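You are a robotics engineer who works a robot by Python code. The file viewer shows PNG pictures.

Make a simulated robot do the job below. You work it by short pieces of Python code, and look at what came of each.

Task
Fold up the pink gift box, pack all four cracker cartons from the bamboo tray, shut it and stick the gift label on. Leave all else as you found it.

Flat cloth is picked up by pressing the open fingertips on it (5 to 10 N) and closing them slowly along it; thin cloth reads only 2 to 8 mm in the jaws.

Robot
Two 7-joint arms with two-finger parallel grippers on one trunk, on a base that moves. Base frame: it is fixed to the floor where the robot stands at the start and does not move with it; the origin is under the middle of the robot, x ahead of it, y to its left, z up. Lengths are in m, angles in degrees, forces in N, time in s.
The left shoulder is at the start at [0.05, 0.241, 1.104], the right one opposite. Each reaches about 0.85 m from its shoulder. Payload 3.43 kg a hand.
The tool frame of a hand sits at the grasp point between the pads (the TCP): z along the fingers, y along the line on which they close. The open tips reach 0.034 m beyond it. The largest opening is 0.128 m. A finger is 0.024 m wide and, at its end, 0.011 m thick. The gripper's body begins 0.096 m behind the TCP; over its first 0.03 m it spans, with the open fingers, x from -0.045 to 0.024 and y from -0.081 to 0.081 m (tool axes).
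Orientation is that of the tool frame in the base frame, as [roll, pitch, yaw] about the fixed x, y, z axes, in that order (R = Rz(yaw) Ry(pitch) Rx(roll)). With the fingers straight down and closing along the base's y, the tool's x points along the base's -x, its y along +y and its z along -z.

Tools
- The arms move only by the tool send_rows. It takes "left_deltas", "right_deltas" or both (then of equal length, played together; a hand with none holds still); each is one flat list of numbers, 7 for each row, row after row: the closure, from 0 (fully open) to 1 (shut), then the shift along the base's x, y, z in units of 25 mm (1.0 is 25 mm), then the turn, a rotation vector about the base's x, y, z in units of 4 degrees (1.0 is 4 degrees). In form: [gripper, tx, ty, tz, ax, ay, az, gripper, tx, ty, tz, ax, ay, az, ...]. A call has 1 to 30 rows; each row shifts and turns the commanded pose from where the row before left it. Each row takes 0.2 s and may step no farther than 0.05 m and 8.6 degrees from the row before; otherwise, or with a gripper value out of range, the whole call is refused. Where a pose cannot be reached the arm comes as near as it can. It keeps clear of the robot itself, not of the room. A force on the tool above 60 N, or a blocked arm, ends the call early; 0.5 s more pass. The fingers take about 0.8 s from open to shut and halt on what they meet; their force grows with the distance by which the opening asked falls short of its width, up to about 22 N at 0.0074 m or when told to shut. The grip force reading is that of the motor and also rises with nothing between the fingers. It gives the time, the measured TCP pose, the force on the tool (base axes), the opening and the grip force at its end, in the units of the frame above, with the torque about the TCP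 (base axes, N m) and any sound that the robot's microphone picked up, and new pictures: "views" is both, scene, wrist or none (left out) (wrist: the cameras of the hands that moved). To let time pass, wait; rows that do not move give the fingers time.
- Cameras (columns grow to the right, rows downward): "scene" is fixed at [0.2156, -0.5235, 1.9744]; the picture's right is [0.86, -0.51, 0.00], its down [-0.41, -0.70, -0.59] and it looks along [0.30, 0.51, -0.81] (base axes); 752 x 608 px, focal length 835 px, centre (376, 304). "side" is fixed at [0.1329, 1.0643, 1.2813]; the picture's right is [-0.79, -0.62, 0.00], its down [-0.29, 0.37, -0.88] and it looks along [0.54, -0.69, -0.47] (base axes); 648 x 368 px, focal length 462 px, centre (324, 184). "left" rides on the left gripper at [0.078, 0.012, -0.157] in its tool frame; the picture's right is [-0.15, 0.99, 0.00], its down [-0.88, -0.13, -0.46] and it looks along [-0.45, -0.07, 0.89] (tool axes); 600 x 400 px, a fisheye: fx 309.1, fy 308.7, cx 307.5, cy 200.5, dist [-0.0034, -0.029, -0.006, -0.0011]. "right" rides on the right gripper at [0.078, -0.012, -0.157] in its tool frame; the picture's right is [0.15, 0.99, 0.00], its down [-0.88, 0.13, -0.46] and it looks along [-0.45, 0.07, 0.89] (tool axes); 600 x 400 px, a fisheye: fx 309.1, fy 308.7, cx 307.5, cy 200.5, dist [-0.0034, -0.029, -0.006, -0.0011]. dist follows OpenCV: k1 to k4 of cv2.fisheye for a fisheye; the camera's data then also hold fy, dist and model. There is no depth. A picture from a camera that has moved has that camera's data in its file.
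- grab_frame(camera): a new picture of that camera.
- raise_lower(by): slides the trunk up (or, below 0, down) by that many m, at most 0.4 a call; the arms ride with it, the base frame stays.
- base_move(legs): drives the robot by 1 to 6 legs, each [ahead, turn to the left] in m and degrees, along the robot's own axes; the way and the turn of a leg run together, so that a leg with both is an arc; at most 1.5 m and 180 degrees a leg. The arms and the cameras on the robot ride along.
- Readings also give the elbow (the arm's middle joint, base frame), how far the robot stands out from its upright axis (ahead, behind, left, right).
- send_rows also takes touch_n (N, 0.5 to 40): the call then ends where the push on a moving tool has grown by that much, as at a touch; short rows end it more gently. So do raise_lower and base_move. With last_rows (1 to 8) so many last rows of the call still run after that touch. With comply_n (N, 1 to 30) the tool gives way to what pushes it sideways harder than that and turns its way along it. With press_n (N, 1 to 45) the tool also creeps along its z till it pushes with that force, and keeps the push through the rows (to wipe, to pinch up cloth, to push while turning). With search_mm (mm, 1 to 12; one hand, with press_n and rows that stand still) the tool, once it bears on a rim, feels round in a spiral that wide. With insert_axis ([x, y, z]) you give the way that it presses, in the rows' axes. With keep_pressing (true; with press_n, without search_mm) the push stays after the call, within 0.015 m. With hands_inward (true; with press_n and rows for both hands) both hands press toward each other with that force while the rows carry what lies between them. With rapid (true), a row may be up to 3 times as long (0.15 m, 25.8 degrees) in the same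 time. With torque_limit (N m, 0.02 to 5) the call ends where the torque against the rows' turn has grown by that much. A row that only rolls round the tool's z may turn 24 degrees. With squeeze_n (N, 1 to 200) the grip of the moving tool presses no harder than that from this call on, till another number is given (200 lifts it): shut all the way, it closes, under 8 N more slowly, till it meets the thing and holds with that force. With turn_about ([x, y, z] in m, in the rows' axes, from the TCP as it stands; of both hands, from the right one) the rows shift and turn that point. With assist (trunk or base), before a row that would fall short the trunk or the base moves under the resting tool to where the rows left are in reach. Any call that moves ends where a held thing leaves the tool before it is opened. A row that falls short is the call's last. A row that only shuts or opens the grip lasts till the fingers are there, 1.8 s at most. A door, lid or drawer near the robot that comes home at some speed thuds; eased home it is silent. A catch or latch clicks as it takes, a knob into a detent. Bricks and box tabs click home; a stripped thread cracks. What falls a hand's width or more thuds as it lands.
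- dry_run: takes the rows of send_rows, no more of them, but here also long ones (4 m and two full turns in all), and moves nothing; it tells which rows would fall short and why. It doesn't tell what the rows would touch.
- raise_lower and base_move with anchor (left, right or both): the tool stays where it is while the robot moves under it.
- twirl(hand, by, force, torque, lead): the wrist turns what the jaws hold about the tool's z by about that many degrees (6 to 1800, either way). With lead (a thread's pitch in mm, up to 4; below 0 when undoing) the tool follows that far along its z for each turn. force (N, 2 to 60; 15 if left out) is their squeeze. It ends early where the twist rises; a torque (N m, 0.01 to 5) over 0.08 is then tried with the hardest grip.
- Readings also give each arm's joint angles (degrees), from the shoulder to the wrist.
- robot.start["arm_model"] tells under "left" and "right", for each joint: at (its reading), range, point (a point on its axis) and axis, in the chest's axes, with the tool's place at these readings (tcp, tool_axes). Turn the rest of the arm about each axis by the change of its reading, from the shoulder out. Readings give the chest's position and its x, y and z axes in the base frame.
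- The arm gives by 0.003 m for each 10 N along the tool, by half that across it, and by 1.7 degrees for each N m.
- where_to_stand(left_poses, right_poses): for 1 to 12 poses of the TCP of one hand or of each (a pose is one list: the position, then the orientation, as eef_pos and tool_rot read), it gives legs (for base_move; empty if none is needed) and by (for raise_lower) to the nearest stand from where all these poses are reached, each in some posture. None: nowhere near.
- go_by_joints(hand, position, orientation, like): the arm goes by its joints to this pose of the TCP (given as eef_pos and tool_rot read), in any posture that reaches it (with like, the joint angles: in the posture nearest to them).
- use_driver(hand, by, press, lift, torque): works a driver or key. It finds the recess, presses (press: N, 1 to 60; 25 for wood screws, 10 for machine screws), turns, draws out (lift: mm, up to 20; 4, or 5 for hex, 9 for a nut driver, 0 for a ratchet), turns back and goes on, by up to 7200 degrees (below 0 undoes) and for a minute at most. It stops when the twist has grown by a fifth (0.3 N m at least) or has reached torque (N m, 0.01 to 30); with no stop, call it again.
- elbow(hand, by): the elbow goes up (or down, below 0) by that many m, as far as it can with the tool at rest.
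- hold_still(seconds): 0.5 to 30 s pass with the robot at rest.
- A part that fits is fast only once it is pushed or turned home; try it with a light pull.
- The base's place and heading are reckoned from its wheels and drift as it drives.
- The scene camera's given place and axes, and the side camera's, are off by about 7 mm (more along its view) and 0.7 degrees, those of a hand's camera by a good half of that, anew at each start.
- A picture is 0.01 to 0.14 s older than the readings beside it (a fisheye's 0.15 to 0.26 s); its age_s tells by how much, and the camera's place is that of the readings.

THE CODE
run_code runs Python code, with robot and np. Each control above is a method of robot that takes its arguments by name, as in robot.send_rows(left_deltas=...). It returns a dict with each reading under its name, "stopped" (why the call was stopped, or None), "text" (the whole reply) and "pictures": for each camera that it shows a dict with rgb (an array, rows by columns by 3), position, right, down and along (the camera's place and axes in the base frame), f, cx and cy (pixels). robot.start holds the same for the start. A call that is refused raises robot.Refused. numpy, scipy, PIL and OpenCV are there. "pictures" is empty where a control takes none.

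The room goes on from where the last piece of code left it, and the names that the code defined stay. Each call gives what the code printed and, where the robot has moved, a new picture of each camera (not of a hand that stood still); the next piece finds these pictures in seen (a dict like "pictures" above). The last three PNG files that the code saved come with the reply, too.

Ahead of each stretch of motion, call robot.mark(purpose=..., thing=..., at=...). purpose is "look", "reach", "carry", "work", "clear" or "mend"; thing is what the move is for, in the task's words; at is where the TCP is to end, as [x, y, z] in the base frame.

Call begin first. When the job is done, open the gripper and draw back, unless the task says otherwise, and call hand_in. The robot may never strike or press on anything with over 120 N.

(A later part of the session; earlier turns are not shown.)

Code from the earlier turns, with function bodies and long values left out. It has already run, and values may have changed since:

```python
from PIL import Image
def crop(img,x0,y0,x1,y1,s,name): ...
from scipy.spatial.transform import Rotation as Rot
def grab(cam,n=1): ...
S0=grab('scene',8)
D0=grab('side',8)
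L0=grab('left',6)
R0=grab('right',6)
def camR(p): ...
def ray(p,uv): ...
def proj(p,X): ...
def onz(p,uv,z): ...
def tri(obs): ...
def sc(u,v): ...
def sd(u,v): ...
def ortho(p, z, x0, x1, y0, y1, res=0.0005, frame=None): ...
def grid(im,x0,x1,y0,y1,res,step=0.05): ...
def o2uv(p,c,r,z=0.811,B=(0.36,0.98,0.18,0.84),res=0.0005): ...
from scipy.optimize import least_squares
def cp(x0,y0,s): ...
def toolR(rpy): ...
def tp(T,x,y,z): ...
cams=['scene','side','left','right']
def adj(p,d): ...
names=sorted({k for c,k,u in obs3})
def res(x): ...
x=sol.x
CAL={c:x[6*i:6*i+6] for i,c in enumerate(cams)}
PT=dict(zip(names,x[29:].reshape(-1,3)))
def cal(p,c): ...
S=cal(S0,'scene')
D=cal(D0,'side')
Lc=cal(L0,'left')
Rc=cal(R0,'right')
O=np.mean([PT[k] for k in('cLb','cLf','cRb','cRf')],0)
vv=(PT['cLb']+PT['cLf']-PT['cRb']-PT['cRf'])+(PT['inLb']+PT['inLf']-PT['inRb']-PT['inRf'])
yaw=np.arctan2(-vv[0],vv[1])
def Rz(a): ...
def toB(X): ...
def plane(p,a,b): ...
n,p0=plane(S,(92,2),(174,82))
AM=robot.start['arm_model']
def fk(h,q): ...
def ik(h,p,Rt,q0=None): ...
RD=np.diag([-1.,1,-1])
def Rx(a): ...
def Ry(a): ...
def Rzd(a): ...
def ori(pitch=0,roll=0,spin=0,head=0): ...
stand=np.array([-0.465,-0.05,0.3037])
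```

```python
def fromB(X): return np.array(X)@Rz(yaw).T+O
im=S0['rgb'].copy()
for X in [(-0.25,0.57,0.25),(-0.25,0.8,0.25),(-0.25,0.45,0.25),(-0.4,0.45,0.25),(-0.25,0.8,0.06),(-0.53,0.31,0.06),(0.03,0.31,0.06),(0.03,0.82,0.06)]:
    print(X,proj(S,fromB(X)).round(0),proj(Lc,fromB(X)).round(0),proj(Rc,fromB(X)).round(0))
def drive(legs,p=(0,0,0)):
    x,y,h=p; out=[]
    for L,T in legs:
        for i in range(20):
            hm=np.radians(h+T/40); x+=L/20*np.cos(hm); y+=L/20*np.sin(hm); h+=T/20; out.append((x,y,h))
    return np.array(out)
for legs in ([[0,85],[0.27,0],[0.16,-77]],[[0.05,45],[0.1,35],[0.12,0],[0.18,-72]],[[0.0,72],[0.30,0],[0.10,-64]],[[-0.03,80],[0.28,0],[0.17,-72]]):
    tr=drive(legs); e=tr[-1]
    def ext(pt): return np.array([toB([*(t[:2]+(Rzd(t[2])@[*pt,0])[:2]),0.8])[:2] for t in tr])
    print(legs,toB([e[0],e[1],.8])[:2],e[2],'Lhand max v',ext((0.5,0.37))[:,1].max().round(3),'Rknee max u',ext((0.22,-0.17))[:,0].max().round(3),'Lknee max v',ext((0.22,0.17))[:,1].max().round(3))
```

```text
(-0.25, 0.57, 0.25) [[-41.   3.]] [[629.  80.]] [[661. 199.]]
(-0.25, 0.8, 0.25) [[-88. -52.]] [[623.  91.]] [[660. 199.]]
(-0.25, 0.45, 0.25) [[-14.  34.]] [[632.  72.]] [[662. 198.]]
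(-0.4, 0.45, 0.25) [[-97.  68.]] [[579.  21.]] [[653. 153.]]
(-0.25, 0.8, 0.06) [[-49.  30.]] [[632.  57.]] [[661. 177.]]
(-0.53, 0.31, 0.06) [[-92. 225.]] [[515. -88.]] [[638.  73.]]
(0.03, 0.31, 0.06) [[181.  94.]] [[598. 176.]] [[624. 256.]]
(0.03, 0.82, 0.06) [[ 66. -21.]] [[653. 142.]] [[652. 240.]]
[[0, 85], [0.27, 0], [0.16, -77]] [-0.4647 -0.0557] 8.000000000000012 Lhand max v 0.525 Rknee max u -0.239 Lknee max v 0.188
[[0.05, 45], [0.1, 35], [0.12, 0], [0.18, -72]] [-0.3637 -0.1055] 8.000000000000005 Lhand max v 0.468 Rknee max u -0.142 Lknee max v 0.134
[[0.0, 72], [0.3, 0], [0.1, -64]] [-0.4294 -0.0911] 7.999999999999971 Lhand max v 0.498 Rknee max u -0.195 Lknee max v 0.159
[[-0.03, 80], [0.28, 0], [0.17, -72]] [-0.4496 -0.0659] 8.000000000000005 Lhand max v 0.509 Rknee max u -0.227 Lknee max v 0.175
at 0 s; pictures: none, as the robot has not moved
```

```python
from scipy.spatial.transform import Slerp
LAST=dict(robot.start)
def meas(h,r=None):
    r=r or LAST
    return np.array(r[h+'_eef_pos'],float),toolR(r[h+'_tool_rot'])
CMD={h:[*meas(h),0.0] for h in('left','right')}
def sync(h): CMD[h][0],CMD[h][1]=meas(h)
def clos(w): return float(np.clip(1-w/0.128,0,1))
def rows_from(h,poses):
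    p,Rm,_=CMD[h]; out=[]
    for q,Q,g in poses:
        d=(q-p); a=np.degrees(Rot.from_matrix(Q@Rm.T).as_rotvec())
        out+=[float(g),*map(float,d/0.025),*map(float,a/4)]; p,Rm=q,Q
    return out
def path(start,wps,v=0.03,w=7.0,n=None,ease=True,smooth=True):
    """rows along start + waypoints (p,R,g); corners are rounded"""
    K=[start]+list(wps)
    c=[max(np.linalg.norm(b[0]-a[0])/v,np.degrees(Rot.from_matrix(b[1]@a[1].T).magnitude())/w,1e-3) for a,b in zip(K,K[1:])]
    s=np.r_[0,np.cumsum(c)]; T=s[-1]
    if n is None: n=max(1,int(np.ceil(T+(1.5 if ease and T>1.5 else 0))))
    if ease and n>=4:
        sp=np.ones(n); sp[0]=sp[-1]=0.4; sp[1]=min(sp[1],.85); sp[-2]=min(sp[-2],.85)
    else: sp=np.ones(n)
    t=np.cumsum(sp)/sp.sum()*T
    Pp=np.array([k[0] for k in K]); sl=Slerp(s,Rot.from_matrix(np.array([k[1] for k in K]))); G=[k[2] for k in K]
    f=lambda tt:np.array([np.interp(tt,s,Pp[:,i]) for i in range(3)])
    out=[]
    for tt in t:
        tt=min(tt,T); d=min(0.6,tt,T-tt) if smooth else 0
        out.append(((f(tt-d)+f(tt)+f(tt+d))/3,sl(tt).as_matrix(),float(np.interp(tt,s,G))))
    return out
def show(r,hs=('left','right')):
    print('t',r.get('t'),'stopped:',r.get('stopped'),{k:v for k,v in r.items() if 'sound' in k or 'heard' in k})
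    for h in hs:
        p,Rm=meas(h,r); F=np.array(r[h+'_contact_force'])@Rz(yaw)
        print(' ',h,'box',toB(p).round(4),'err mm',((p-CMD[h][0])@Rz(yaw)*1000).round(1),'ang',np.degrees(Rot.from_matrix(Rm@CMD[h][1].T).magnitude()).round(1),'F',F.round(1),'T',(np.array(r[h+'_wrist_torque'])@Rz(yaw)).round(2),'w',r[h+'_grip_width'],'ff',r[h+'_finger_force'],'q',np.round(r[h+'_joint angles']).astype(int).tolist())
def pack(left,right):
    n=max(len(left or []),len(right or [])); kw={}; P={}
    for h,ps in(('left',left),('right',right)):
        if ps:
            ps=list(ps)+[ps[-1]]*(n-len(ps)); kw[h+'_deltas']=rows_from(h,ps); P[h]=ps
    return kw,P
def run(left=None,right=None,quiet=False,**kw):
    global LAST
    k,P=pack(left,right)
    r=robot.send_rows(**k,**kw); LAST=r
    for h,ps in P.items(): CMD[h]=[ps[-1][0].copy(),ps[-1][1].copy(),ps[-1][2]]
    if r['stopped'] or 'press_n' in kw or 'comply_n' in kw:
        for h in P: sync(h)
    if not quiet: show(r)
    return r
def dry(left=None,right=None):
    k,P=pack(left,right); r=robot.dry_run(**k); print(r['text'][:900]); return r
tgt=np.array([0.44,0.115,1.0416])
robot.mark(purpose='reach',thing='pink gift box',at=tgt.tolist())
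r=run(left=path(CMD['left'],[(tgt,CMD['left'][1],0.0)],v=0.04))
print(r['text'])
legs=[[0,85],[0.27,0],[0.16,-77]]
robot.mark(purpose='reach',thing='pink gift box',at=[0.54,0.55,1.04])
r=robot.base_move(legs=legs); LAST=r; sync('left'); sync('right'); print(r['text'])
```

```text
t 1.6 stopped: None {}
  left box [-0.188  -0.358   0.2395] err mm [ 1.4  0.2 -0.8] ang 0.1 F [-0.   0.5 -0.9] T [ 0.01 -0.   -0.01] w 0.128 ff 0.0 q [112, 29, -88, 94, -69, 102, -113]
  right box [-0.2298 -0.5694  0.2357] err mm [0.  0.  0.1] ang 0.0 F [ 0.4 -0.3  0.8] T [ 0.   -0.04  0.03] w 0.1279 ff 0.0 q [97, 25, -68, 96, -80, 114, -106]
t: 1.6
left_eef_pos: [0.4414, 0.1154, 1.0408]
left_tool_rot: [179.9, 0.0, -179.9]
left_contact_force: [-0.1, 0.5, -0.9]
left_wrist_torque: [0.01, 0.0, -0.01]
left_grip_width: 0.128
left_finger_force: 0.0
left_joint angles: [112.3, 29.4, -87.7, 93.6, -69.4, 101.8, -113.2]
left_elbow: [0.3084, 0.376, 1.2104]
right_eef_pos: [0.4293, -0.0997, 1.037]
right_tool_rot: [-180.0, 0.0, -180.0]
right_contact_force: [0.4, -0.2, 0.8]
right_wrist_torque: [0.01, -0.04, 0.03]
right_grip_width: 0.1279
right_finger_force: 0.0
right_joint angles: [97.1, 25.1, -67.5, 95.8, -80.2, 114.5, -105.9]
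right_elbow: [0.333, -0.355, 1.1458]
left joints allow a turn about the tool's z of: [60.0, -310.0]
trunk travel left (down, up): [-0.275, 0.126]
robot x, y, heading: [0.0005, 0.0013, -0.1]
stands out: [0.486, 0.28, 0.436, 0.424]
chest position: [0.0, 0.0001, 1.1029]
chest axes: [[1.0, 0.0, 0.0001], [0.0, 1.0, 0.0], [-0.0001, 0.0, 1.0]]
t: 10.5
left_eef_pos: [0.5583, 0.5517, 1.0421]
left_tool_rot: [-180.0, -0.1, -171.6]
left_contact_force: [0.2, 0.2, 0.1]
left_wrist_torque: [-0.02, -0.02, 0.0]
left_grip_width: 0.128
left_finger_force: 0.1
left_joint angles: [112.3, 29.5, -87.5, 93.6, -69.5, 101.8, -113.2]
left_elbow: [0.3903, 0.7923, 1.2101]
right_eef_pos: [0.5784, 0.3359, 1.0368]
right_tool_rot: [180.0, 0.0, -171.5]
right_contact_force: [-0.7, 0.2, 0.2]
right_wrist_torque: [-0.01, -0.04, 0.02]
right_grip_width: 0.1279
right_finger_force: 0.1
right_joint angles: [97.1, 25.2, -67.5, 95.7, -80.3, 114.4, -106.0]
right_elbow: [0.524, 0.0698, 1.144]
trunk travel left (down, up): [-0.274, 0.127]
robot x, y, heading: [0.1386, 0.371, 8.3]
stands out: [0.486, 0.28, 0.437, 0.424]
chest position: [0.1388, 0.3736, 1.1027]
chest axes: [[0.9894, 0.1455, 0.0001], [-0.1455, 0.9894, -0.0004], [-0.0002, 0.0003, 1.0]]
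at 11 s; pictures: scene, right, left, side
```

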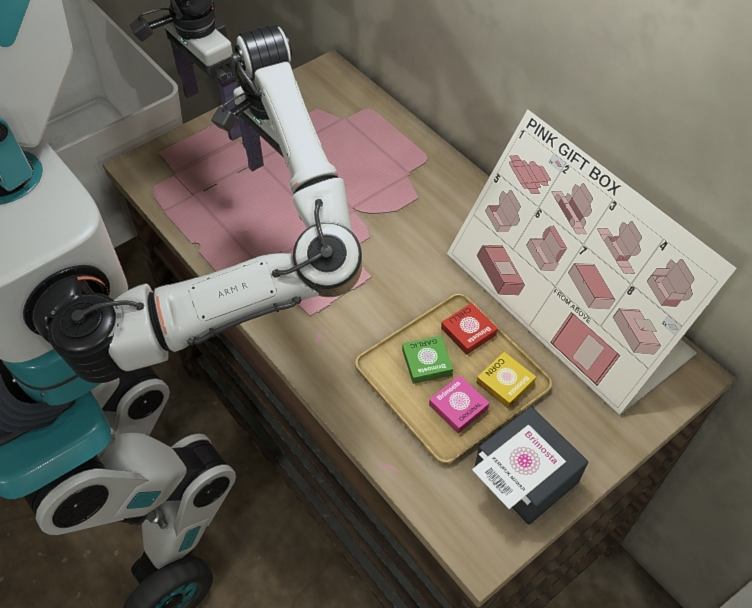

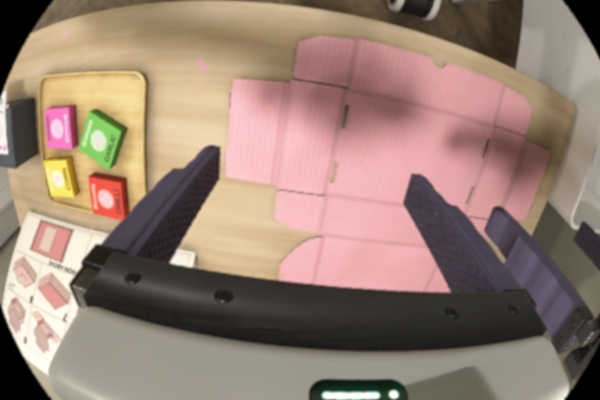

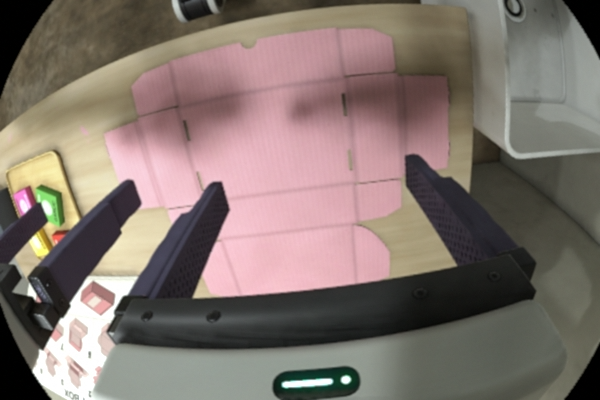

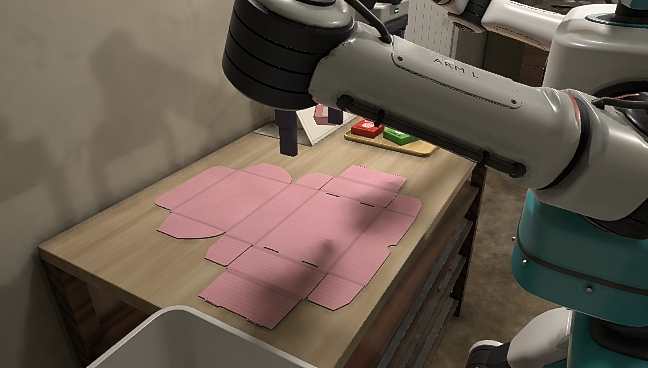

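```python
S1=grab('scene',6); D1=grab('side',6); L1=grab('left',6); R1=grab('right',6); ST1=dict(LAST)
TL1=meas('left'); TR1=meas('right')
B1=(-0.19,0.31,-0.33,0.33)
for p,n in((cal(L1,'left'),'ol'),(cal(R1,'right'),'or')):
    Image.fromarray(grid(ortho(p,0.0,*B1,frame=fromB),*B1,0.0005)).save(n+'.png')
crop(S1['rgb'],150,20,300,180,7,'a.png')
```

```text
at 11 s; pictures: ol.png, or.png, a.png
```

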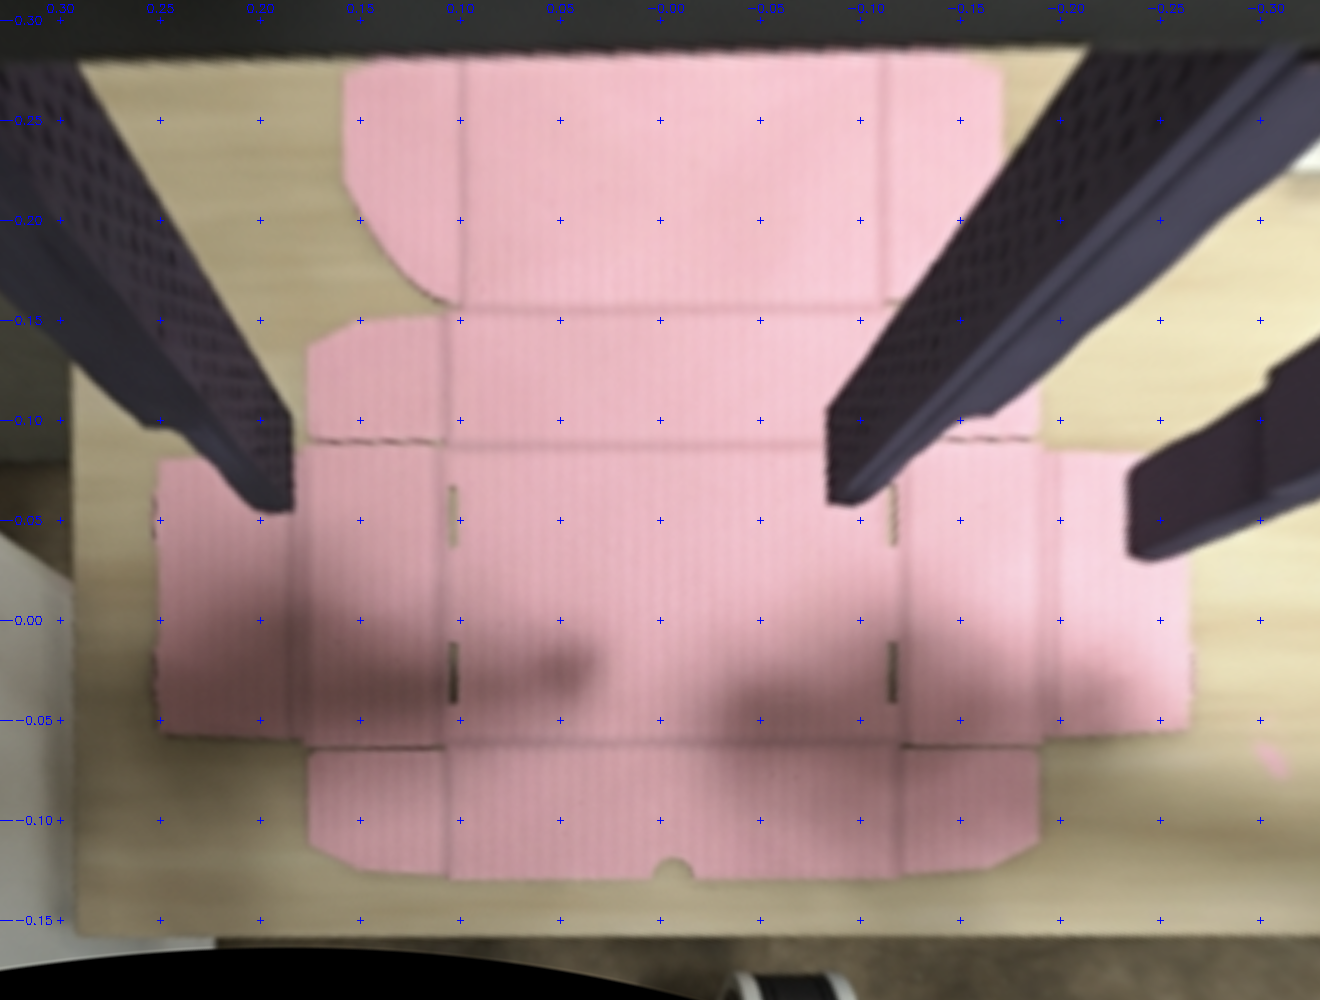

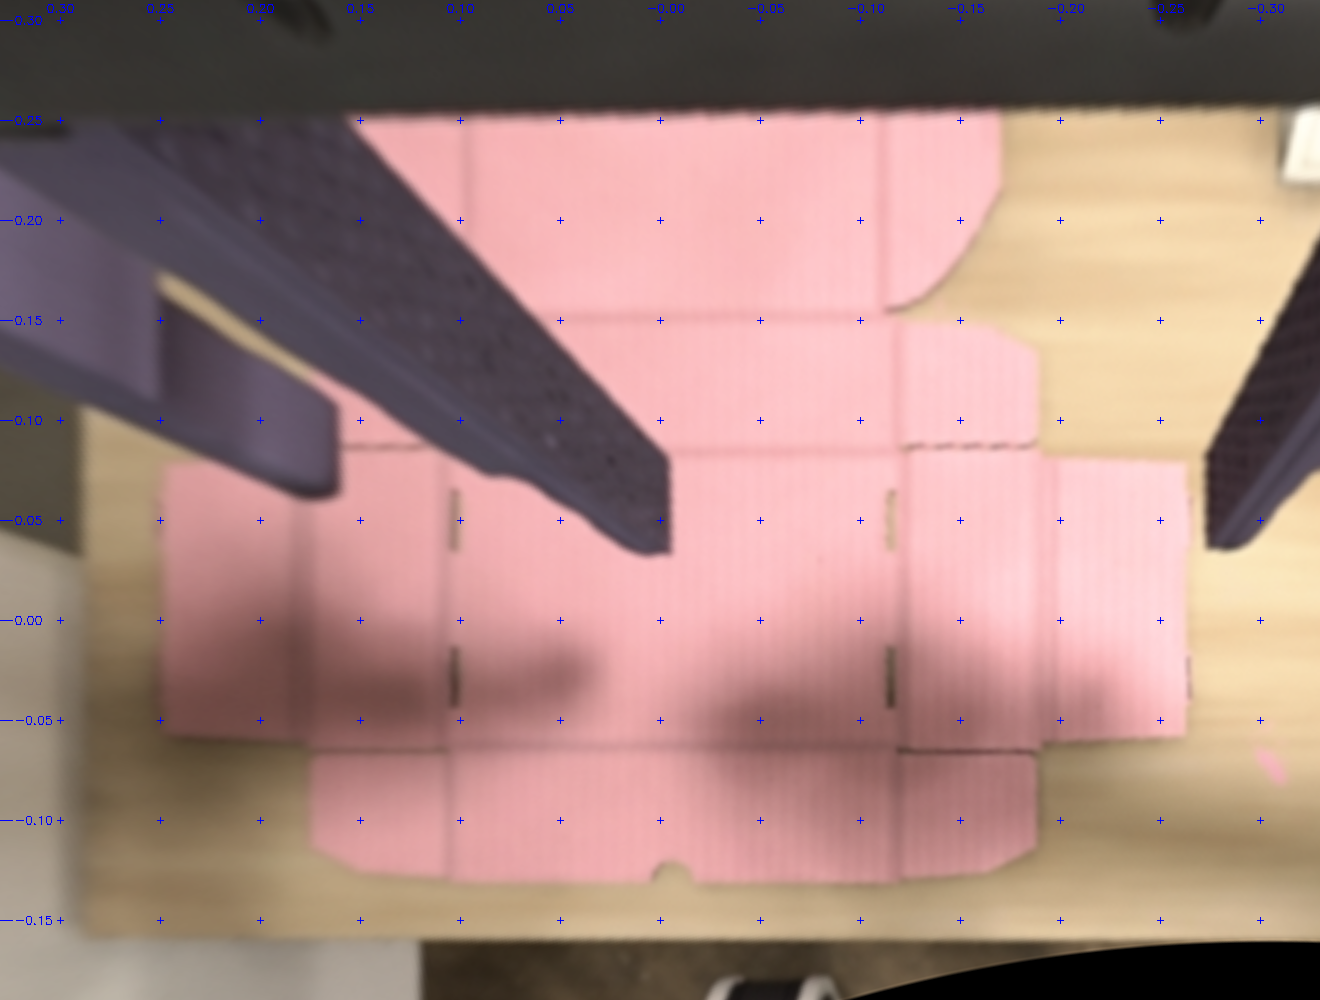

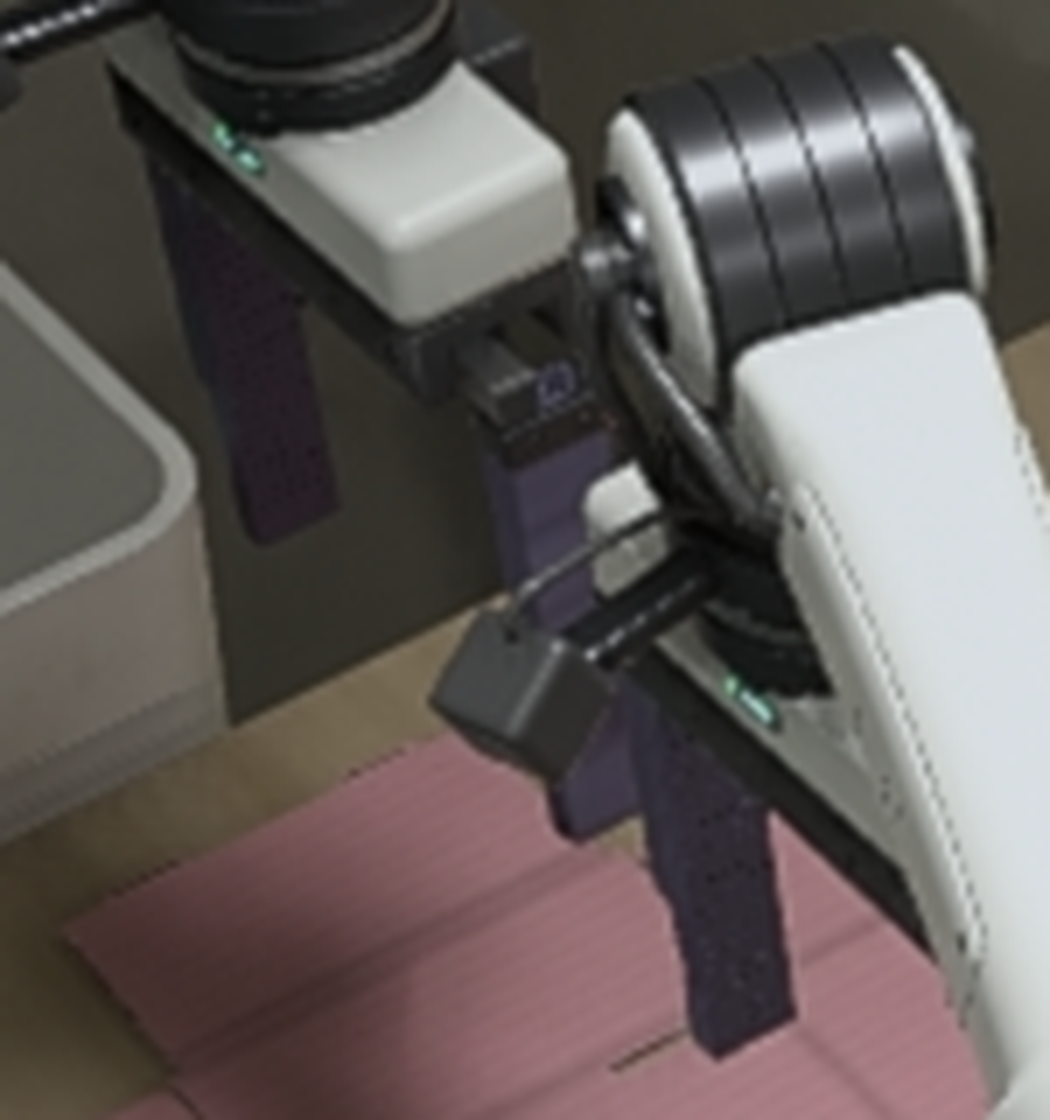

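```python
def o2uvB(p,c,r,B=B1,res=0.0005,z=0.0): return proj(p,fromB([B[1]-r*res,B[3]-c*res,z]))[0]
M1={'slotRb0':((894,485),(891,490)),'slotRb1':((894,546),(891,550)),'slotRf0':((893,642),(891,647)),'slotRf1':((893,703),(891,708)),
'slotLb0':((453,485),(455,490)),'slotLb1':((453,546),(455,550)),'slotLf0':((453,642),(454,646)),'slotLf1':((453,703),(454,707)),
'cRf':((900,746),(898,750)),'cLf':((446,748),(448,751)),'cLb':((446,442),None),'cRb':(None,(899,446)),'notch':((673,857),(672,861)),
'inRb':(None,(1187,463)),'inRf':((1190,730),(1186,735)),'inLb':((158,461),(165,465)),'inLf':((158,733),(165,735)),
'earRf':((1041,842),(1037,847)),'earLf':((307,843),(311,847)),'earLb':((307,348),None),'earRb':(None,(1037,352)),'lidRb':((885,302),(885,311)),'lidLb':((462,305),None)}
obs4=[]
for k,(a,b) in M1.items():
    if a: obs4.append(('left',k,o2uvB(cal(L1,'left'),*a)))
    if b: obs4.append(('right',k,o2uvB(cal(R1,'right'),*b)))
a3=cp(150,20,7)
fob1=[('left',TR1,1,1,1,o2uvB(cal(L1,'left'),1130,560)),('left',TR1,-1,1,1,o2uvB(cal(L1,'left'),1128,475)),
('right',TL1,1,-1,1,o2uvB(cal(R1,'right'),340,495)),('right',TL1,-1,-1,1,o2uvB(cal(R1,'right'),338,408)),
('scene',TL1,1,1,0,a3(262,547)),('scene',TL1,-1,1,0,a3(340,510)),('scene',TR1,1,1,0,a3(718,1060)),('scene',TR1,-1,1,0,a3(796,1018)),('scene',TL1,1,-1,1,a3(578,843))]
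C1={'left':L1,'right':R1}
piv=np.array([0.58,0.5,0.8])
def w2o(X,d): return (np.array(X)-piv)@Rz(d[2]).T+piv+[d[0],d[1],0]
def camw2o(p,d):
    q=dict(p); q['position']=w2o(p['position'],d)
    for k in('right','down','along'): q[k]=Rz(d[2])@p[k]
    return q
def res2(y):
    x=y[3:]; d=y[:3]; r=list(res(x))
    cs={c:adj(C1[c],x[6*cams.index(c):6*cams.index(c)+6]) for c in C1}; cs['scene']=camw2o(adj(S0,x[:6]),d)
    hw,hy,hz,th,zb=x[24:29]; X=x[29:].reshape(-1,3)
    for c,k,u in obs4: r+=list((proj(cs[c],w2o(X[names.index(k)],d))[0]-u)/0.4)
    for c,T,sx,sy,o,u in fob1: r+=list((proj(cs[c],tp(T,sx*hw,sy*(hy+o*th),hz))[0]-u)/1.5)
    return np.array(r)
sol2=least_squares(res2,np.r_[0.012,-0.005,0,x],loss='soft_l1',f_scale=2)
y=sol2.x; DR=y[:3]; x=y[3:]
CAL={c:x[6*i:6*i+6] for i,c in enumerate(cams)}
for c in cams: print(c,CAL[c][:3]*1000,np.degrees(CAL[c][3:]))
print(DR,x[24:29]); PT={k:w2o(v,DR) for k,v in zip(names,x[29:].reshape(-1,3))}
def cal(p,c):
    q=adj(p,CAL[c]); return camw2o(q,DR) if c in('scene','side') else q
sl=[k for k in names if k.startswith('slot')]
O=np.mean([PT[k] for k in sl],0)
vv=sum(PT[k]*(1 if 'L' in k else -1) for k in sl+['cLb','cLf','cRb','cRf','inLb','inLf','inRb','inRf'])
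yaw=np.arctan2(-vv[0],vv[1]); print(O,np.degrees(yaw))
for n in names: print(n,toB(PT[n]))
print(np.round(res2(y)[-18:].reshape(-1,2)*1.5,1).tolist())
```

```text
scene [  2.9976   0.7876 -13.9854] [ 0.2377 -0.3646  0.1308]
side [5.468  0.7351 0.2402] [ 0.3202  0.0298 -0.1608]
left [-5.4036 -4.4199 -7.7921] [-0.3453 -0.134   0.0329]
right [-5.4693 -0.4645  3.7606] [ 0.0607 -0.1369  0.0353]
[ 0.0138 -0.0045  0.0002] [0.0113 0.0647 0.0339 0.0096 0.8021]
[0.5905 0.4918 0.8022] 8.081861814713495
cLb [ 0.0761  0.113  -0.0003]
cLf [-0.0764  0.1132 -0.0005]
cRb [ 0.076  -0.1133 -0.0003]
cRf [-0.0756 -0.1139 -0.0003]
dustL [ 0.2584  0.1638 -0.0005]
dustR [ 0.2591 -0.1637 -0.0006]
dustR2 [ 0.2042 -0.1637 -0.0006]
earLb [ 0.1234  0.1824 -0.0011]
earLf [-0.1239  0.1825 -0.0019]
earRb [ 0.1227 -0.1823 -0.0002]
earRf [-0.1239 -0.1824  0.0003]
gr_b [ 0.0723 -0.4393  0.0195]
gr_f [-0.0173 -0.4739  0.0227]
gr_l [ 0.0111 -0.4105  0.0195]
inLb [ 0.0677  0.2567 -0.0016]
inLf [-0.0682  0.2571 -0.0021]
inRb [ 0.0676 -0.2569 -0.0006]
inRf [-0.0683 -0.256   0.0009]
lab_bl [ 0.0414 -0.662   0.0737]
lab_br [ 0.0417 -0.7394  0.0739]
lab_fl [-0.0705 -0.6618  0.0693]
lab_fr [-0.0715 -0.7383  0.0715]
lidL [ 0.2869  0.1023 -0.0007]
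lidLb [ 0.1442  0.105  -0.0006]
lidR [ 0.2858 -0.1025 -0.0008]
lidRb [ 0.1444 -0.1059 -0.0005]
notch [-0.1312 -0.0004 -0.0008]
pk_bl [ 0.044  -0.5158  0.0209]
pk_fl [-0.0233 -0.5186  0.0208]
pk_fr [-0.0215 -0.5843  0.0209]
slotLb0 [ 0.0543  0.1091 -0.0002]
slotLb1 [ 0.024   0.1093 -0.0003]
slotLf0 [-0.0238  0.1093 -0.0002]
slotLf1 [-0.0542  0.1094 -0.0002]
slotRb0 [ 0.0541 -0.1093  0.0003]
slotRb1 [ 0.0241 -0.1093  0.0003]
slotRf0 [-0.0241 -0.1093  0.0002]
slotRf1 [-0.0544 -0.1093  0.0001]
tabFR [-0.1698 -0.7951 -0.0042]
[[0.1, -0.7], [0.3, 0.8], [1.4, -0.4], [-0.0, 1.7], [0.7, -0.3], [0.6, -0.3], [0.3, 0.9], [0.5, 0.7], [-0.4, 0.6]]
at 11 s; pictures: none, as the robot has not moved
```

```python
def P_(pt,o,w,tool=(0,0,0.034)):
    """pose with the given tool point at box-frame pt; o = orientation in the box frame; w = opening"""
    Rm=Rz(yaw)@o
    return (fromB(pt)-Rm@np.array(tool,float),Rm,clos(w))
def tipB(h,tool=(0,0,0.034)):
    p,Rm=meas(h); return toB(p+Rm@np.array(tool))
oL=ori(roll=-30,spin=90); print(oL.round(2))
LH=lambda w_:P_((0.025,0.03,w_),oL,0.05,(-0.0115,0,0.034))
oR=ori()
RF=lambda u,w_,pitch=0:P_((u,0.008,w_),ori(pitch),0.09,(-0.0115,0,0.034))
pl=path(CMD['left'],[LH(0.06),LH(0.008)],v=0.03,w=7.5)
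pr=path(CMD['right'],[RF(-0.147,0.07),RF(-0.147,0.007)],n=len(pl))
print(len(pl)); r=dry(pl,pr)
print(r.keys())
r=dry(pl,pr+[RF(-0.12,0.045,20),RF(-0.075,0.05,25),RF(-0.045,0.04,25)])
```

```text
[[-0.   -1.    0.  ]
 [-0.87  0.   -0.5 ]
 [ 0.5  -0.   -0.87]]
16
every row is in reach
dict_keys(['stopped', 'text', 'every row is in reach', 'pictures'])
every row is in reach
at 11 s; pictures: scene, side
```

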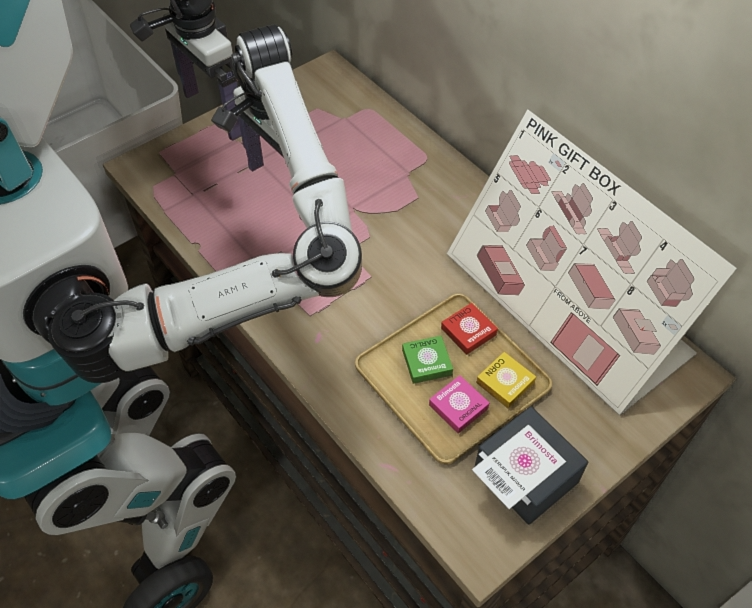

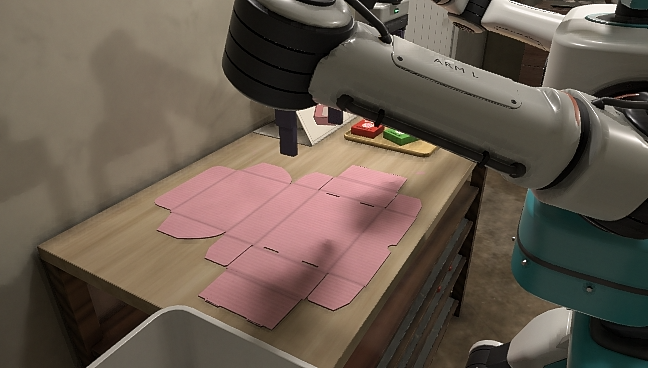

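```python
from scipy.spatial import cKDTree
def boxpts(x0,x1,y0,y1,z0,z1,s=0.005):
    g=[np.linspace(a,b,max(2,int(np.ceil((b-a)/s))+1)) for a,b in((x0,x1),(y0,y1),(z0,z1))]
    X=np.stack(np.meshgrid(*g,indexing='ij'),-1)
    m=np.zeros(X.shape[:3],bool); m[[0,-1]]=1; m[:,[0,-1]]=1; m[:,:,[0,-1]]=1
    return X[m]
def cylpts(r,z0,z1,s=0.008):
    a=np.linspace(0,2*np.pi,32,endpoint=False); z=np.arange(z0,z1+1e-6,s)
    return np.array([[r*np.cos(t),r*np.sin(t),k] for t in a for k in z])
def handparts(h,g):
    w=0.128*(1-g)/2; cy=0.012 if h=='left' else -0.012
    d={}
    for s,nm in((1,'f+'),(-1,'f-')):
        a=np.vstack([boxpts(-.012,.012,w,w+.011,0.0,.034,.003),boxpts(-.012,.012,w,w+.017,-.1,0.0,.004)]); a[:,1]*=s; d[nm]=a
    d['body']=np.vstack([boxpts(-.026,.026,-.066,.066,-.155,-.096),boxpts(-.046,-.02,-.03,.03,-.155,-.096)])
    d['wrist']=np.vstack([cylpts(.042,-.2,-.15),cylpts(.05,-.28,-.2)])
    d['cam']=np.vstack([boxpts(.062,.105,cy-.017,cy+.017,-.19,-.15),boxpts(.03,.07,cy-.008,cy+.008,-.19,-.17)])
    return d
def handpts(h,pose,parts=None):
    d=handparts(h,pose[2]); X=np.vstack([v for k,v in d.items() if parts is None or k in parts])
    return pose[0]+X@pose[1].T
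def gap(pl,pr):
    pl=pl or [CMD['left']]; pr=pr or [CMD['right']]
    n=max(len(pl),len(pr)); out=[]
    for i in range(n):
        a=handpts('left',pl[min(i,len(pl)-1)]); b=handpts('right',pr[min(i,len(pr)-1)])
        out.append(cKDTree(a).query(b)[0].min())
    return (np.array(out)*1000).round().astype(int).tolist()
print(gap(pl,pr))
print(gap([LH(0)],[RF(-0.142,0),RF(-0.12,0.045,20),RF(-0.075,0.05,25),RF(-0.045,0.04,25)]))
```

```text
[49, 43, 50, 58, 54, 38, 33, 35, 47, 54, 69, 74, 75, 76, 76, 76]
[71, 100, 58, 28]
at 11 s; pictures: none, as the robot has not moved
```

```python
robot.mark(purpose='reach',thing='pink gift box, front wall',at=pr[-1][0].tolist())
r=run(pl,pr)
robot.mark(purpose='work',thing='pink gift box, hold the base down',at=LH(0)[0].tolist())
r=run(left=path(CMD['left'],[LH(-0.008)],v=0.002,ease=False),touch_n=10)
print(tipB('left',(-0.0115,0,0.034)))
robot.mark(purpose='reach',thing='pink gift box, front wall',at=RF(-0.147,-0.002)[0].tolist())
r=run(right=path(CMD['right'],[RF(-0.147,-0.008)],v=0.0015,ease=False),touch_n=2.5)
print(tipB('right',(-0.0115,0,0.034))); print(r['text'])
```

```text
t 14.5 stopped: None {}
  left box [0.026  0.0369 0.0429] err mm [ 1.  -0.1 -0.3] ang 0.1 F [-0.2 -1.   0. ] T [-0.05 -0.01  0.01] w 0.05 ff 0.0 q [89, 41, -98, 94, -71, 58, -45]
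  right box [-0.1583  0.0098  0.0409] err mm [ 0.2  1.8 -0.1] ang 0.3 F [ 0.8 -0.  -0.2] T [-0.02 -0.04  0.04] w 0.0899 ff 0.1 q [92, 2, -96, 107, -90, 84, -75]
t 16.6 stopped: stopped in row 8 (left hand): the force on the tool changed by as much as was asked; the commanded pose now lies on the row's line, as far along as the tool got {}
  left box [0.0272 0.0366 0.037 ] err mm [0. 0. 0.] ang 0.0 F [-0.   0.7  1.3] T [ 0.05 -0.01 -0.02] w 0.05 ff 0.1 q [88, 41, -98, 94, -71, 58, -45]
  right box [-0.1583  0.0098  0.0408] err mm [ 0.2  1.8 -0.2] ang 0.3 F [-0.1 -0.8 -0.5] T [-0.01 -0.05  0.  ] w 0.0899 ff 0.0 q [92, 2, -96, 107, -90, 84, -75]
[0.0273 0.0297 0.0017]
t 18.8 stopped: stopped in row 8 (right hand): the force on the tool changed by as much as was asked; the commanded pose now lies on the row's line, as far along as the tool got {}
  left box [0.0267 0.0369 0.037 ] err mm [-0.5  0.3  0. ] ang 0.1 F [-0.  -0.3  0.3] T [-0.01 -0.02  0.  ] w 0.05 ff 0.5 q [88, 41, -98, 94, -71, 58, -45]
  right box [-0.159   0.0089  0.0312] err mm [0. 0. 0.] ang 0.0 F [-0.1 -0.2  1. ] T [-0.   -0.02 -0.01] w 0.0899 ff 0.1 q [91, 2, -97, 107, -91, 83, -75]
[-0.1474  0.0088 -0.0028]
t: 18.8
left_eef_pos: [0.6118, 0.5321, 0.8392]
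left_tool_rot: [-179.9, -30.0, -81.8]
left_contact_force: [0.0, -0.3, 0.3]
left_wrist_torque: [-0.01, -0.02, 0.0]
left_grip_width: 0.05
left_finger_force: 0.5
left_joint angles: [88.0, 41.2, -98.1, 93.9, -71.3, 57.9, -44.8]
left_elbow: [0.3697, 0.8416, 1.0939]
right_eef_pos: [0.4319, 0.4783, 0.8334]
right_tool_rot: [-179.9, 0.1, -172.2]
right_contact_force: [-0.1, -0.2, 1.0]
right_wrist_torque: [0.0, -0.02, -0.01]
right_grip_width: 0.0899
right_finger_force: 0.1
right_joint angles: [91.2, 2.0, -97.1, 106.7, -91.0, 83.0, -74.7]
right_elbow: [0.5296, 0.1945, 1.1075]
right joints allow a turn about the tool's z of: [250.0, -90.0]
trunk travel left (down, up): [-0.275, 0.126]
robot x, y, heading: [0.1387, 0.371, 8.2]
stands out: [0.555, 0.28, 0.496, 0.296]
chest position: [0.1403, 0.3741, 1.1029]
chest axes: [[0.9894, 0.1451, 0.0], [-0.1451, 0.9894, 0.0], [0.0, -0.0001, 1.0]]
stopped in row 8 (right hand): the force on the tool changed by as much as was asked; the commanded pose now lies on the row's line, as far along as the tool got
at 19 s; pictures: scene, right, left, side
```

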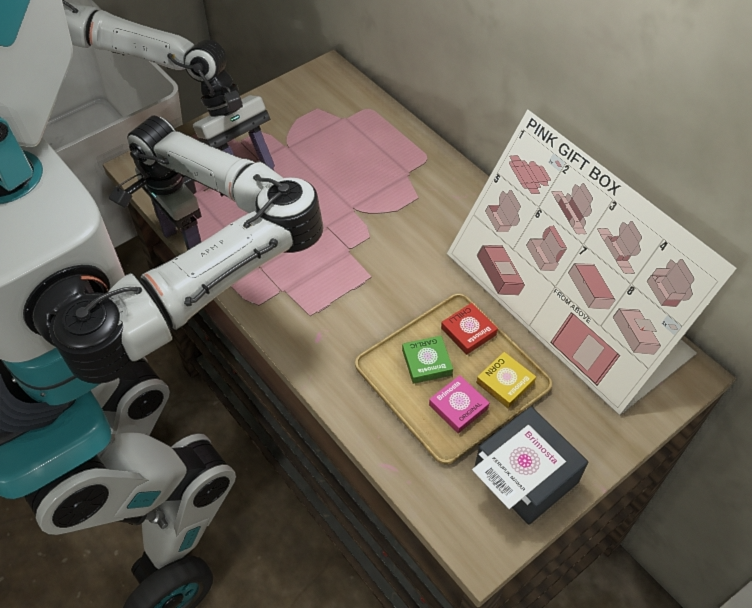

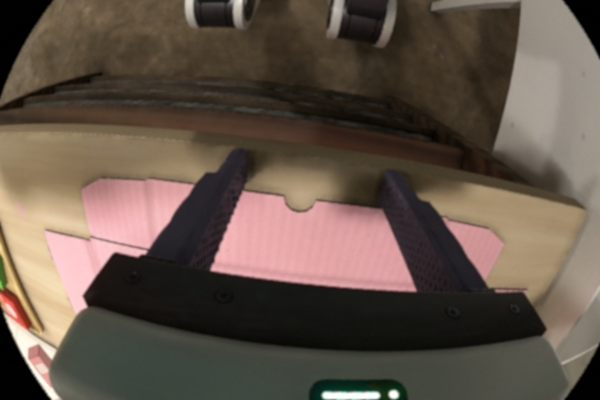

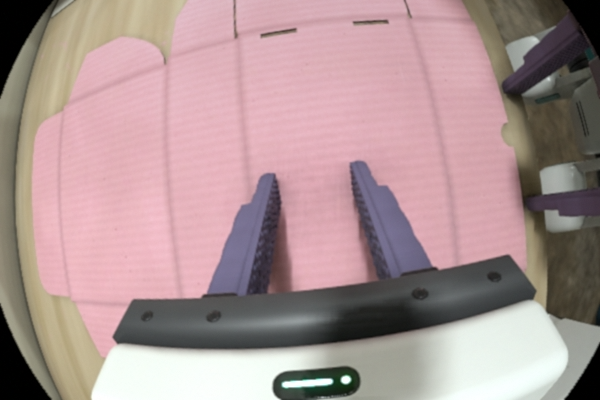

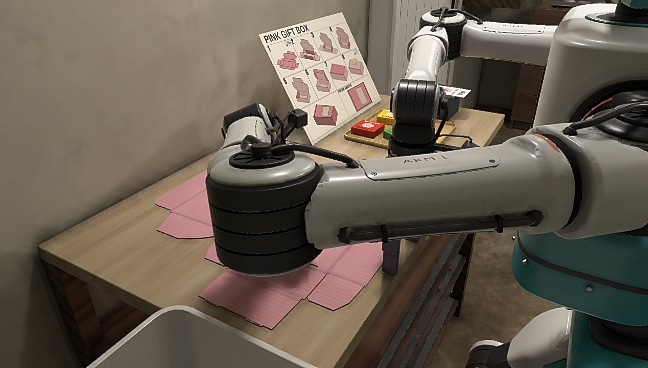

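```python
def shifted(pose,d,g=None): return (pose[0]+Rz(yaw)@np.array(d,float),pose[1],pose[2] if g is None else g)
def rel(h,d,n,g=None): return [shifted(CMD[h],np.array(d)*(i+1)/n,g) for i in range(n)]
robot.mark(purpose='work',thing='pink gift box, hold the base down',at=shifted(CMD['left'],(0,0,-0.004))[0].tolist())
r=run(left=rel('left',(0,0,-0.004),2))
robot.mark(purpose='reach',thing='pink gift box, front wall',at=shifted(CMD['right'],(0.006,0,0))[0].tolist())
r=run(right=rel('right',(0.012,0,0),8),touch_n=4)
print(tipB('right',(-0.0115,0,0.034)))
```

```text
t 19.3 stopped: None {}
  left box [0.0262 0.0374 0.0357] err mm [-1.   0.7  2.7] ang 0.2 F [-1.5  1.6  7.5] T [-0.    0.07 -0.02] w 0.05 ff 0.1 q [88, 41, -98, 94, -71, 58, -45]
  right box [-0.1592  0.0091  0.0314] err mm [-0.3  0.1  0.2] ang 0.1 F [1.  0.4 0. ] T [-0.   -0.01  0.  ] w 0.0899 ff 0.0 q [91, 2, -97, 107, -91, 83, -75]
t 21.2 stopped: stopped in row 7 (right hand): the force on the tool changed by as much as was asked; the commanded pose now lies on the row's line, as far along as the tool got {}
  left box [0.0266 0.0375 0.0359] err mm [-0.6  0.9  2.9] ang 0.3 F [-0.2 -0.3  0.2] T [ 0.01 -0.04  0.01] w 0.05 ff 0.0 q [88, 41, -98, 94, -71, 58, -45]
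  right box [-0.1513  0.0076  0.031 ] err mm [0. 0. 0.] ang 0.0 F [-0.9  0.   0.1] T [-0.01  0.04  0.01] w 0.0899 ff 0.1 q [91, 2, -97, 106, -91, 83, -76]
[-0.1398  0.0075 -0.0031]
at 21 s; pictures: scene, right, side
```

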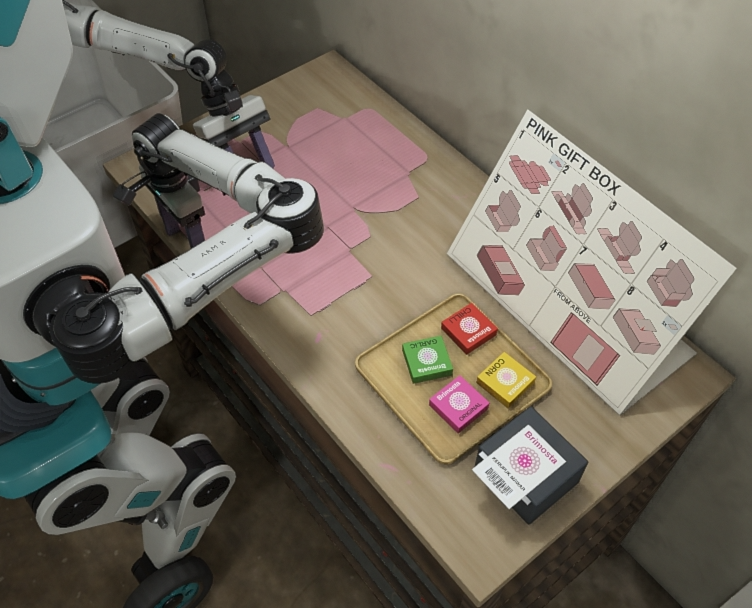

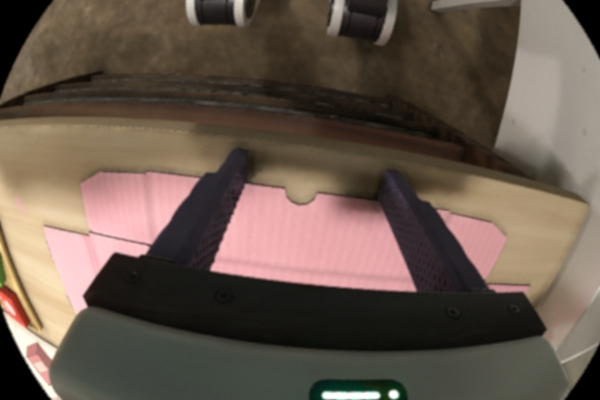

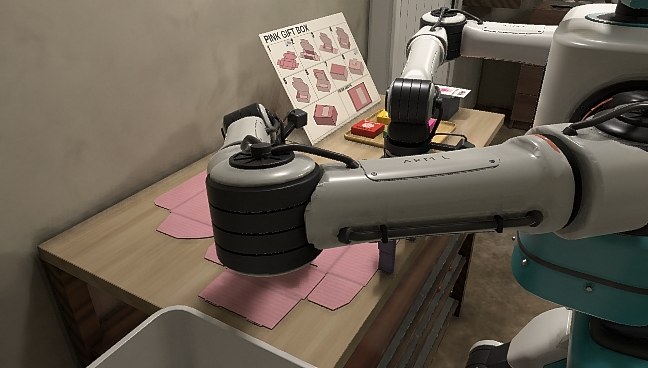

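```python
def run(left=None,right=None,quiet=False,**kw):
    global LAST
    k,P=pack(left,right)
    r=robot.send_rows(**k,**kw); LAST=r
    for h,ps in P.items(): CMD[h]=[ps[-1][0].copy(),ps[-1][1].copy(),ps[-1][2]]
    if r['stopped']:
        sync('left'); sync('right')
    elif 'press_n' in kw or 'comply_n' in kw:
        for h in P: sync(h)
    if not quiet: show(r)
    return r
sync('left')
robot.mark(purpose='work',thing='pink gift box, hold the base down',at=CMD['left'][0].tolist())
r=run(left=[tuple(CMD['left'])]*4,press_n=15,keep_pressing=True,insert_axis=[0,0,-1])
print(r['text'])
```

```text
t 22.1 stopped: None {}
  left box [0.0266 0.0376 0.0355] err mm [0. 0. 0.] ang 0.0 F [-2.4  3.8 16.2] T [ 0.04  0.16 -0.07] w 0.05 ff 0.1 q [88, 41, -98, 94, -71, 58, -45]
  right box [-0.1529  0.0081  0.0325] err mm [-1.7  0.4  1.5] ang 0.1 F [ 0.5 -0.8  0.3] T [0.01 0.01 0.  ] w 0.0899 ff 0.1 q [91, 2, -97, 106, -91, 83, -76]
t: 22.1
left_eef_pos: [0.6116, 0.5328, 0.8377]
left_tool_rot: [-179.9, -30.2, -81.8]
left_contact_force: [-2.9, 3.4, 16.2]
left_mean force: [-2.66, 2.98, 12.41]
left_still pressing with: 15
left_wrist_torque: [0.02, 0.16, -0.07]
left_grip_width: 0.05
left_finger_force: 0.1
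left_joint angles: [87.5, 41.2, -97.8, 93.5, -71.2, 57.8, -45.3]
left_elbow: [0.3686, 0.8424, 1.0898]
right_eef_pos: [0.438, 0.4783, 0.8347]
right_tool_rot: [-179.9, 0.0, -172.2]
right_contact_force: [0.6, -0.7, 0.3]
right_mean force: [-0.26, -0.29, -0.15]
right_wrist_torque: [0.01, 0.01, 0.0]
right_grip_width: 0.0899
right_finger_force: 0.1
right_joint angles: [91.1, 2.2, -97.1, 105.6, -90.7, 83.0, -76.2]
right_elbow: [0.5294, 0.1943, 1.1059]
left joints allow a turn about the tool's z of: [130.0, -250.0]
trunk travel left (down, up): [-0.275, 0.126]
robot x, y, heading: [0.1387, 0.371, 8.2]
stands out: [0.555, 0.28, 0.497, 0.296]
chest position: [0.1388, 0.3738, 1.1031]
chest axes: [[0.9894, 0.1452, 0.0015], [-0.1452, 0.9894, -0.0001], [-0.0015, -0.0001, 1.0]]
at 22 s; pictures: scene, side
```

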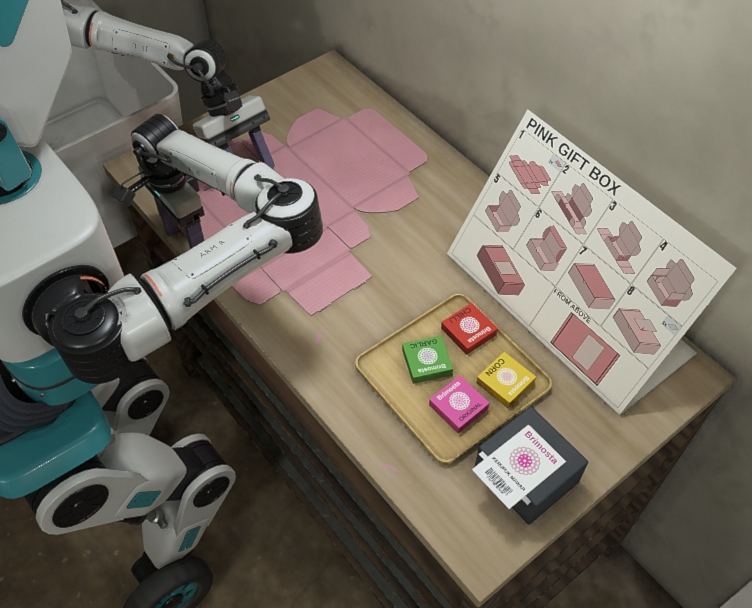

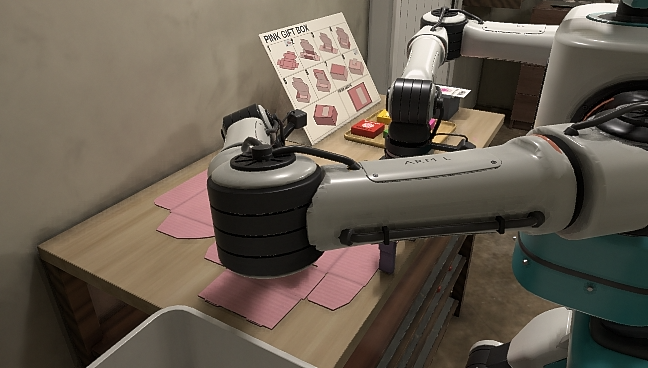

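```python
robot.mark(purpose='work',thing='pink gift box, front wall',at=shifted(CMD['right'],(0.004,0,-0.0017))[0].tolist())
c=CMD['right']
r=run(right=[shifted(c,(0.0005,0,-0.0017)),shifted(c,(0.0025,0,-0.0017)),shifted(c,(0.004,0,-0.0017)),shifted(c,(0.004,0,-0.0017)),shifted(c,(0.004,0,-0.0017))])
print(tipB('right',(-0.0115,0,0.034)), r.get('right_mean force'), r.get('left_still pressing with'))
```

```text
t 23.2 stopped: None {}
  left box [0.0266 0.0375 0.0355] err mm [-0.  -0.1  0. ] ang 0.0 F [-2.1  4.2 15.2] T [-0.    0.14 -0.04] w 0.05 ff 0.1 q [88, 41, -98, 93, -71, 58, -45]
  right box [-0.1521  0.0086  0.0317] err mm [-4.9  0.9  2.4] ang 0.3 F [-4.9 -1.5  3.6] T [ 0.04  0.13 -0.01] w 0.0898 ff 0.1 q [91, 2, -97, 105, -90, 83, -77]
[-0.1408  0.0086 -0.0024] [-5.03, -1.72, 4.09] 15
at 23 s; pictures: scene, side
```

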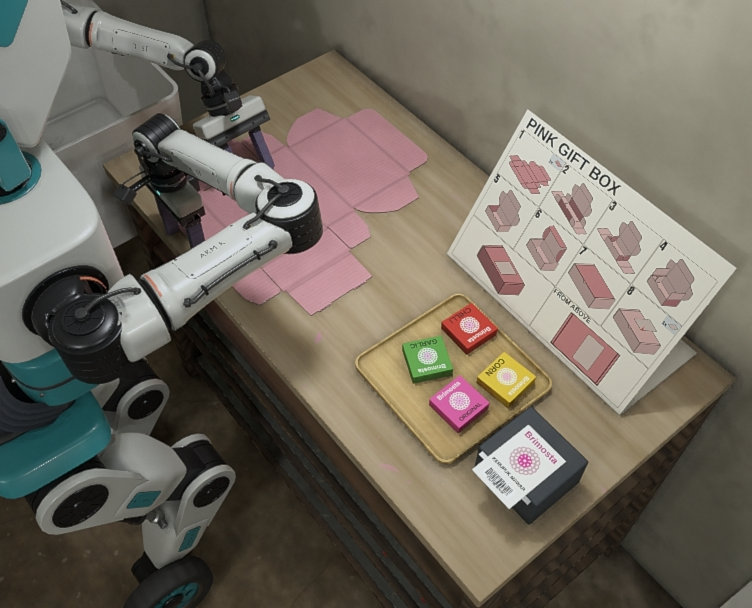

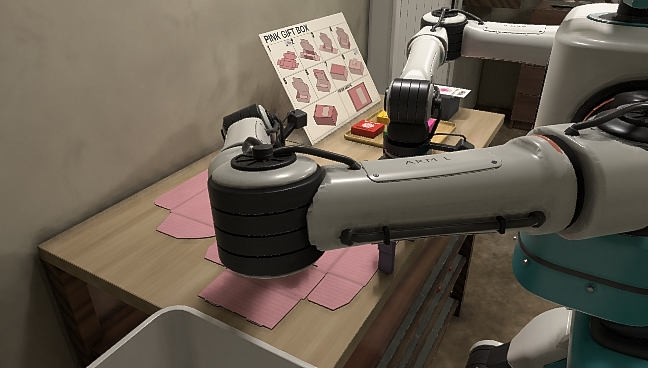

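```python
OFF=np.array([-0.0017,0.0004,0.0015])
def FW(th,dl,pitch,dw=0):
    a=np.radians(th); rr=0.0665-dl
    return P_(np.array((-0.0735-rr*np.cos(a),0.008,-0.0028+rr*np.sin(a)+dw))-OFF,ori(pitch),0.09,(-0.0115,0,0.034))
print(toB(CMD['right'][0]),toB(FW(0,0.002,0)[0]))
ps=[FW(0.5,.004,0),FW(2,.005,0),FW(5,.005,0),FW(9,.005,2),FW(14,.005,6),FW(20,.005,10),FW(27,.005,15),FW(35,.005,20)]
robot.mark(purpose='work',thing='pink gift box, front wall',at=ps[-1][0].tolist())
r=run(right=ps)
print(tipB('right',(-0.0115,0,0.034)))
Image.fromarray(grab('left')['rgb']).resize((1200,800)).save('a.png')
```

```text
[-0.1473  0.0076  0.0293] [-0.1478  0.0076  0.0297]
t 25.6 stopped: None {}
  left box [0.028  0.0364 0.0366] err mm [ 1.3 -1.2  1.1] ang 0.1 F [-0.1  2.5 14.1] T [ 0.02  0.17 -0.01] w 0.0501 ff 0.1 q [88, 41, -98, 93, -71, 58, -45]
  right box [-0.1451  0.0084  0.0594] err mm [-0.5  0.8  0.4] ang 0.4 F [-0.9 -0.1 -0.5] T [-0.02  0.01  0.01] w 0.0899 ff 0.0 q [99, -2, -100, 117, -104, 87, -59]
[-0.1226  0.0086  0.0314]
at 26 s; pictures: scene, right, side, a.png
```

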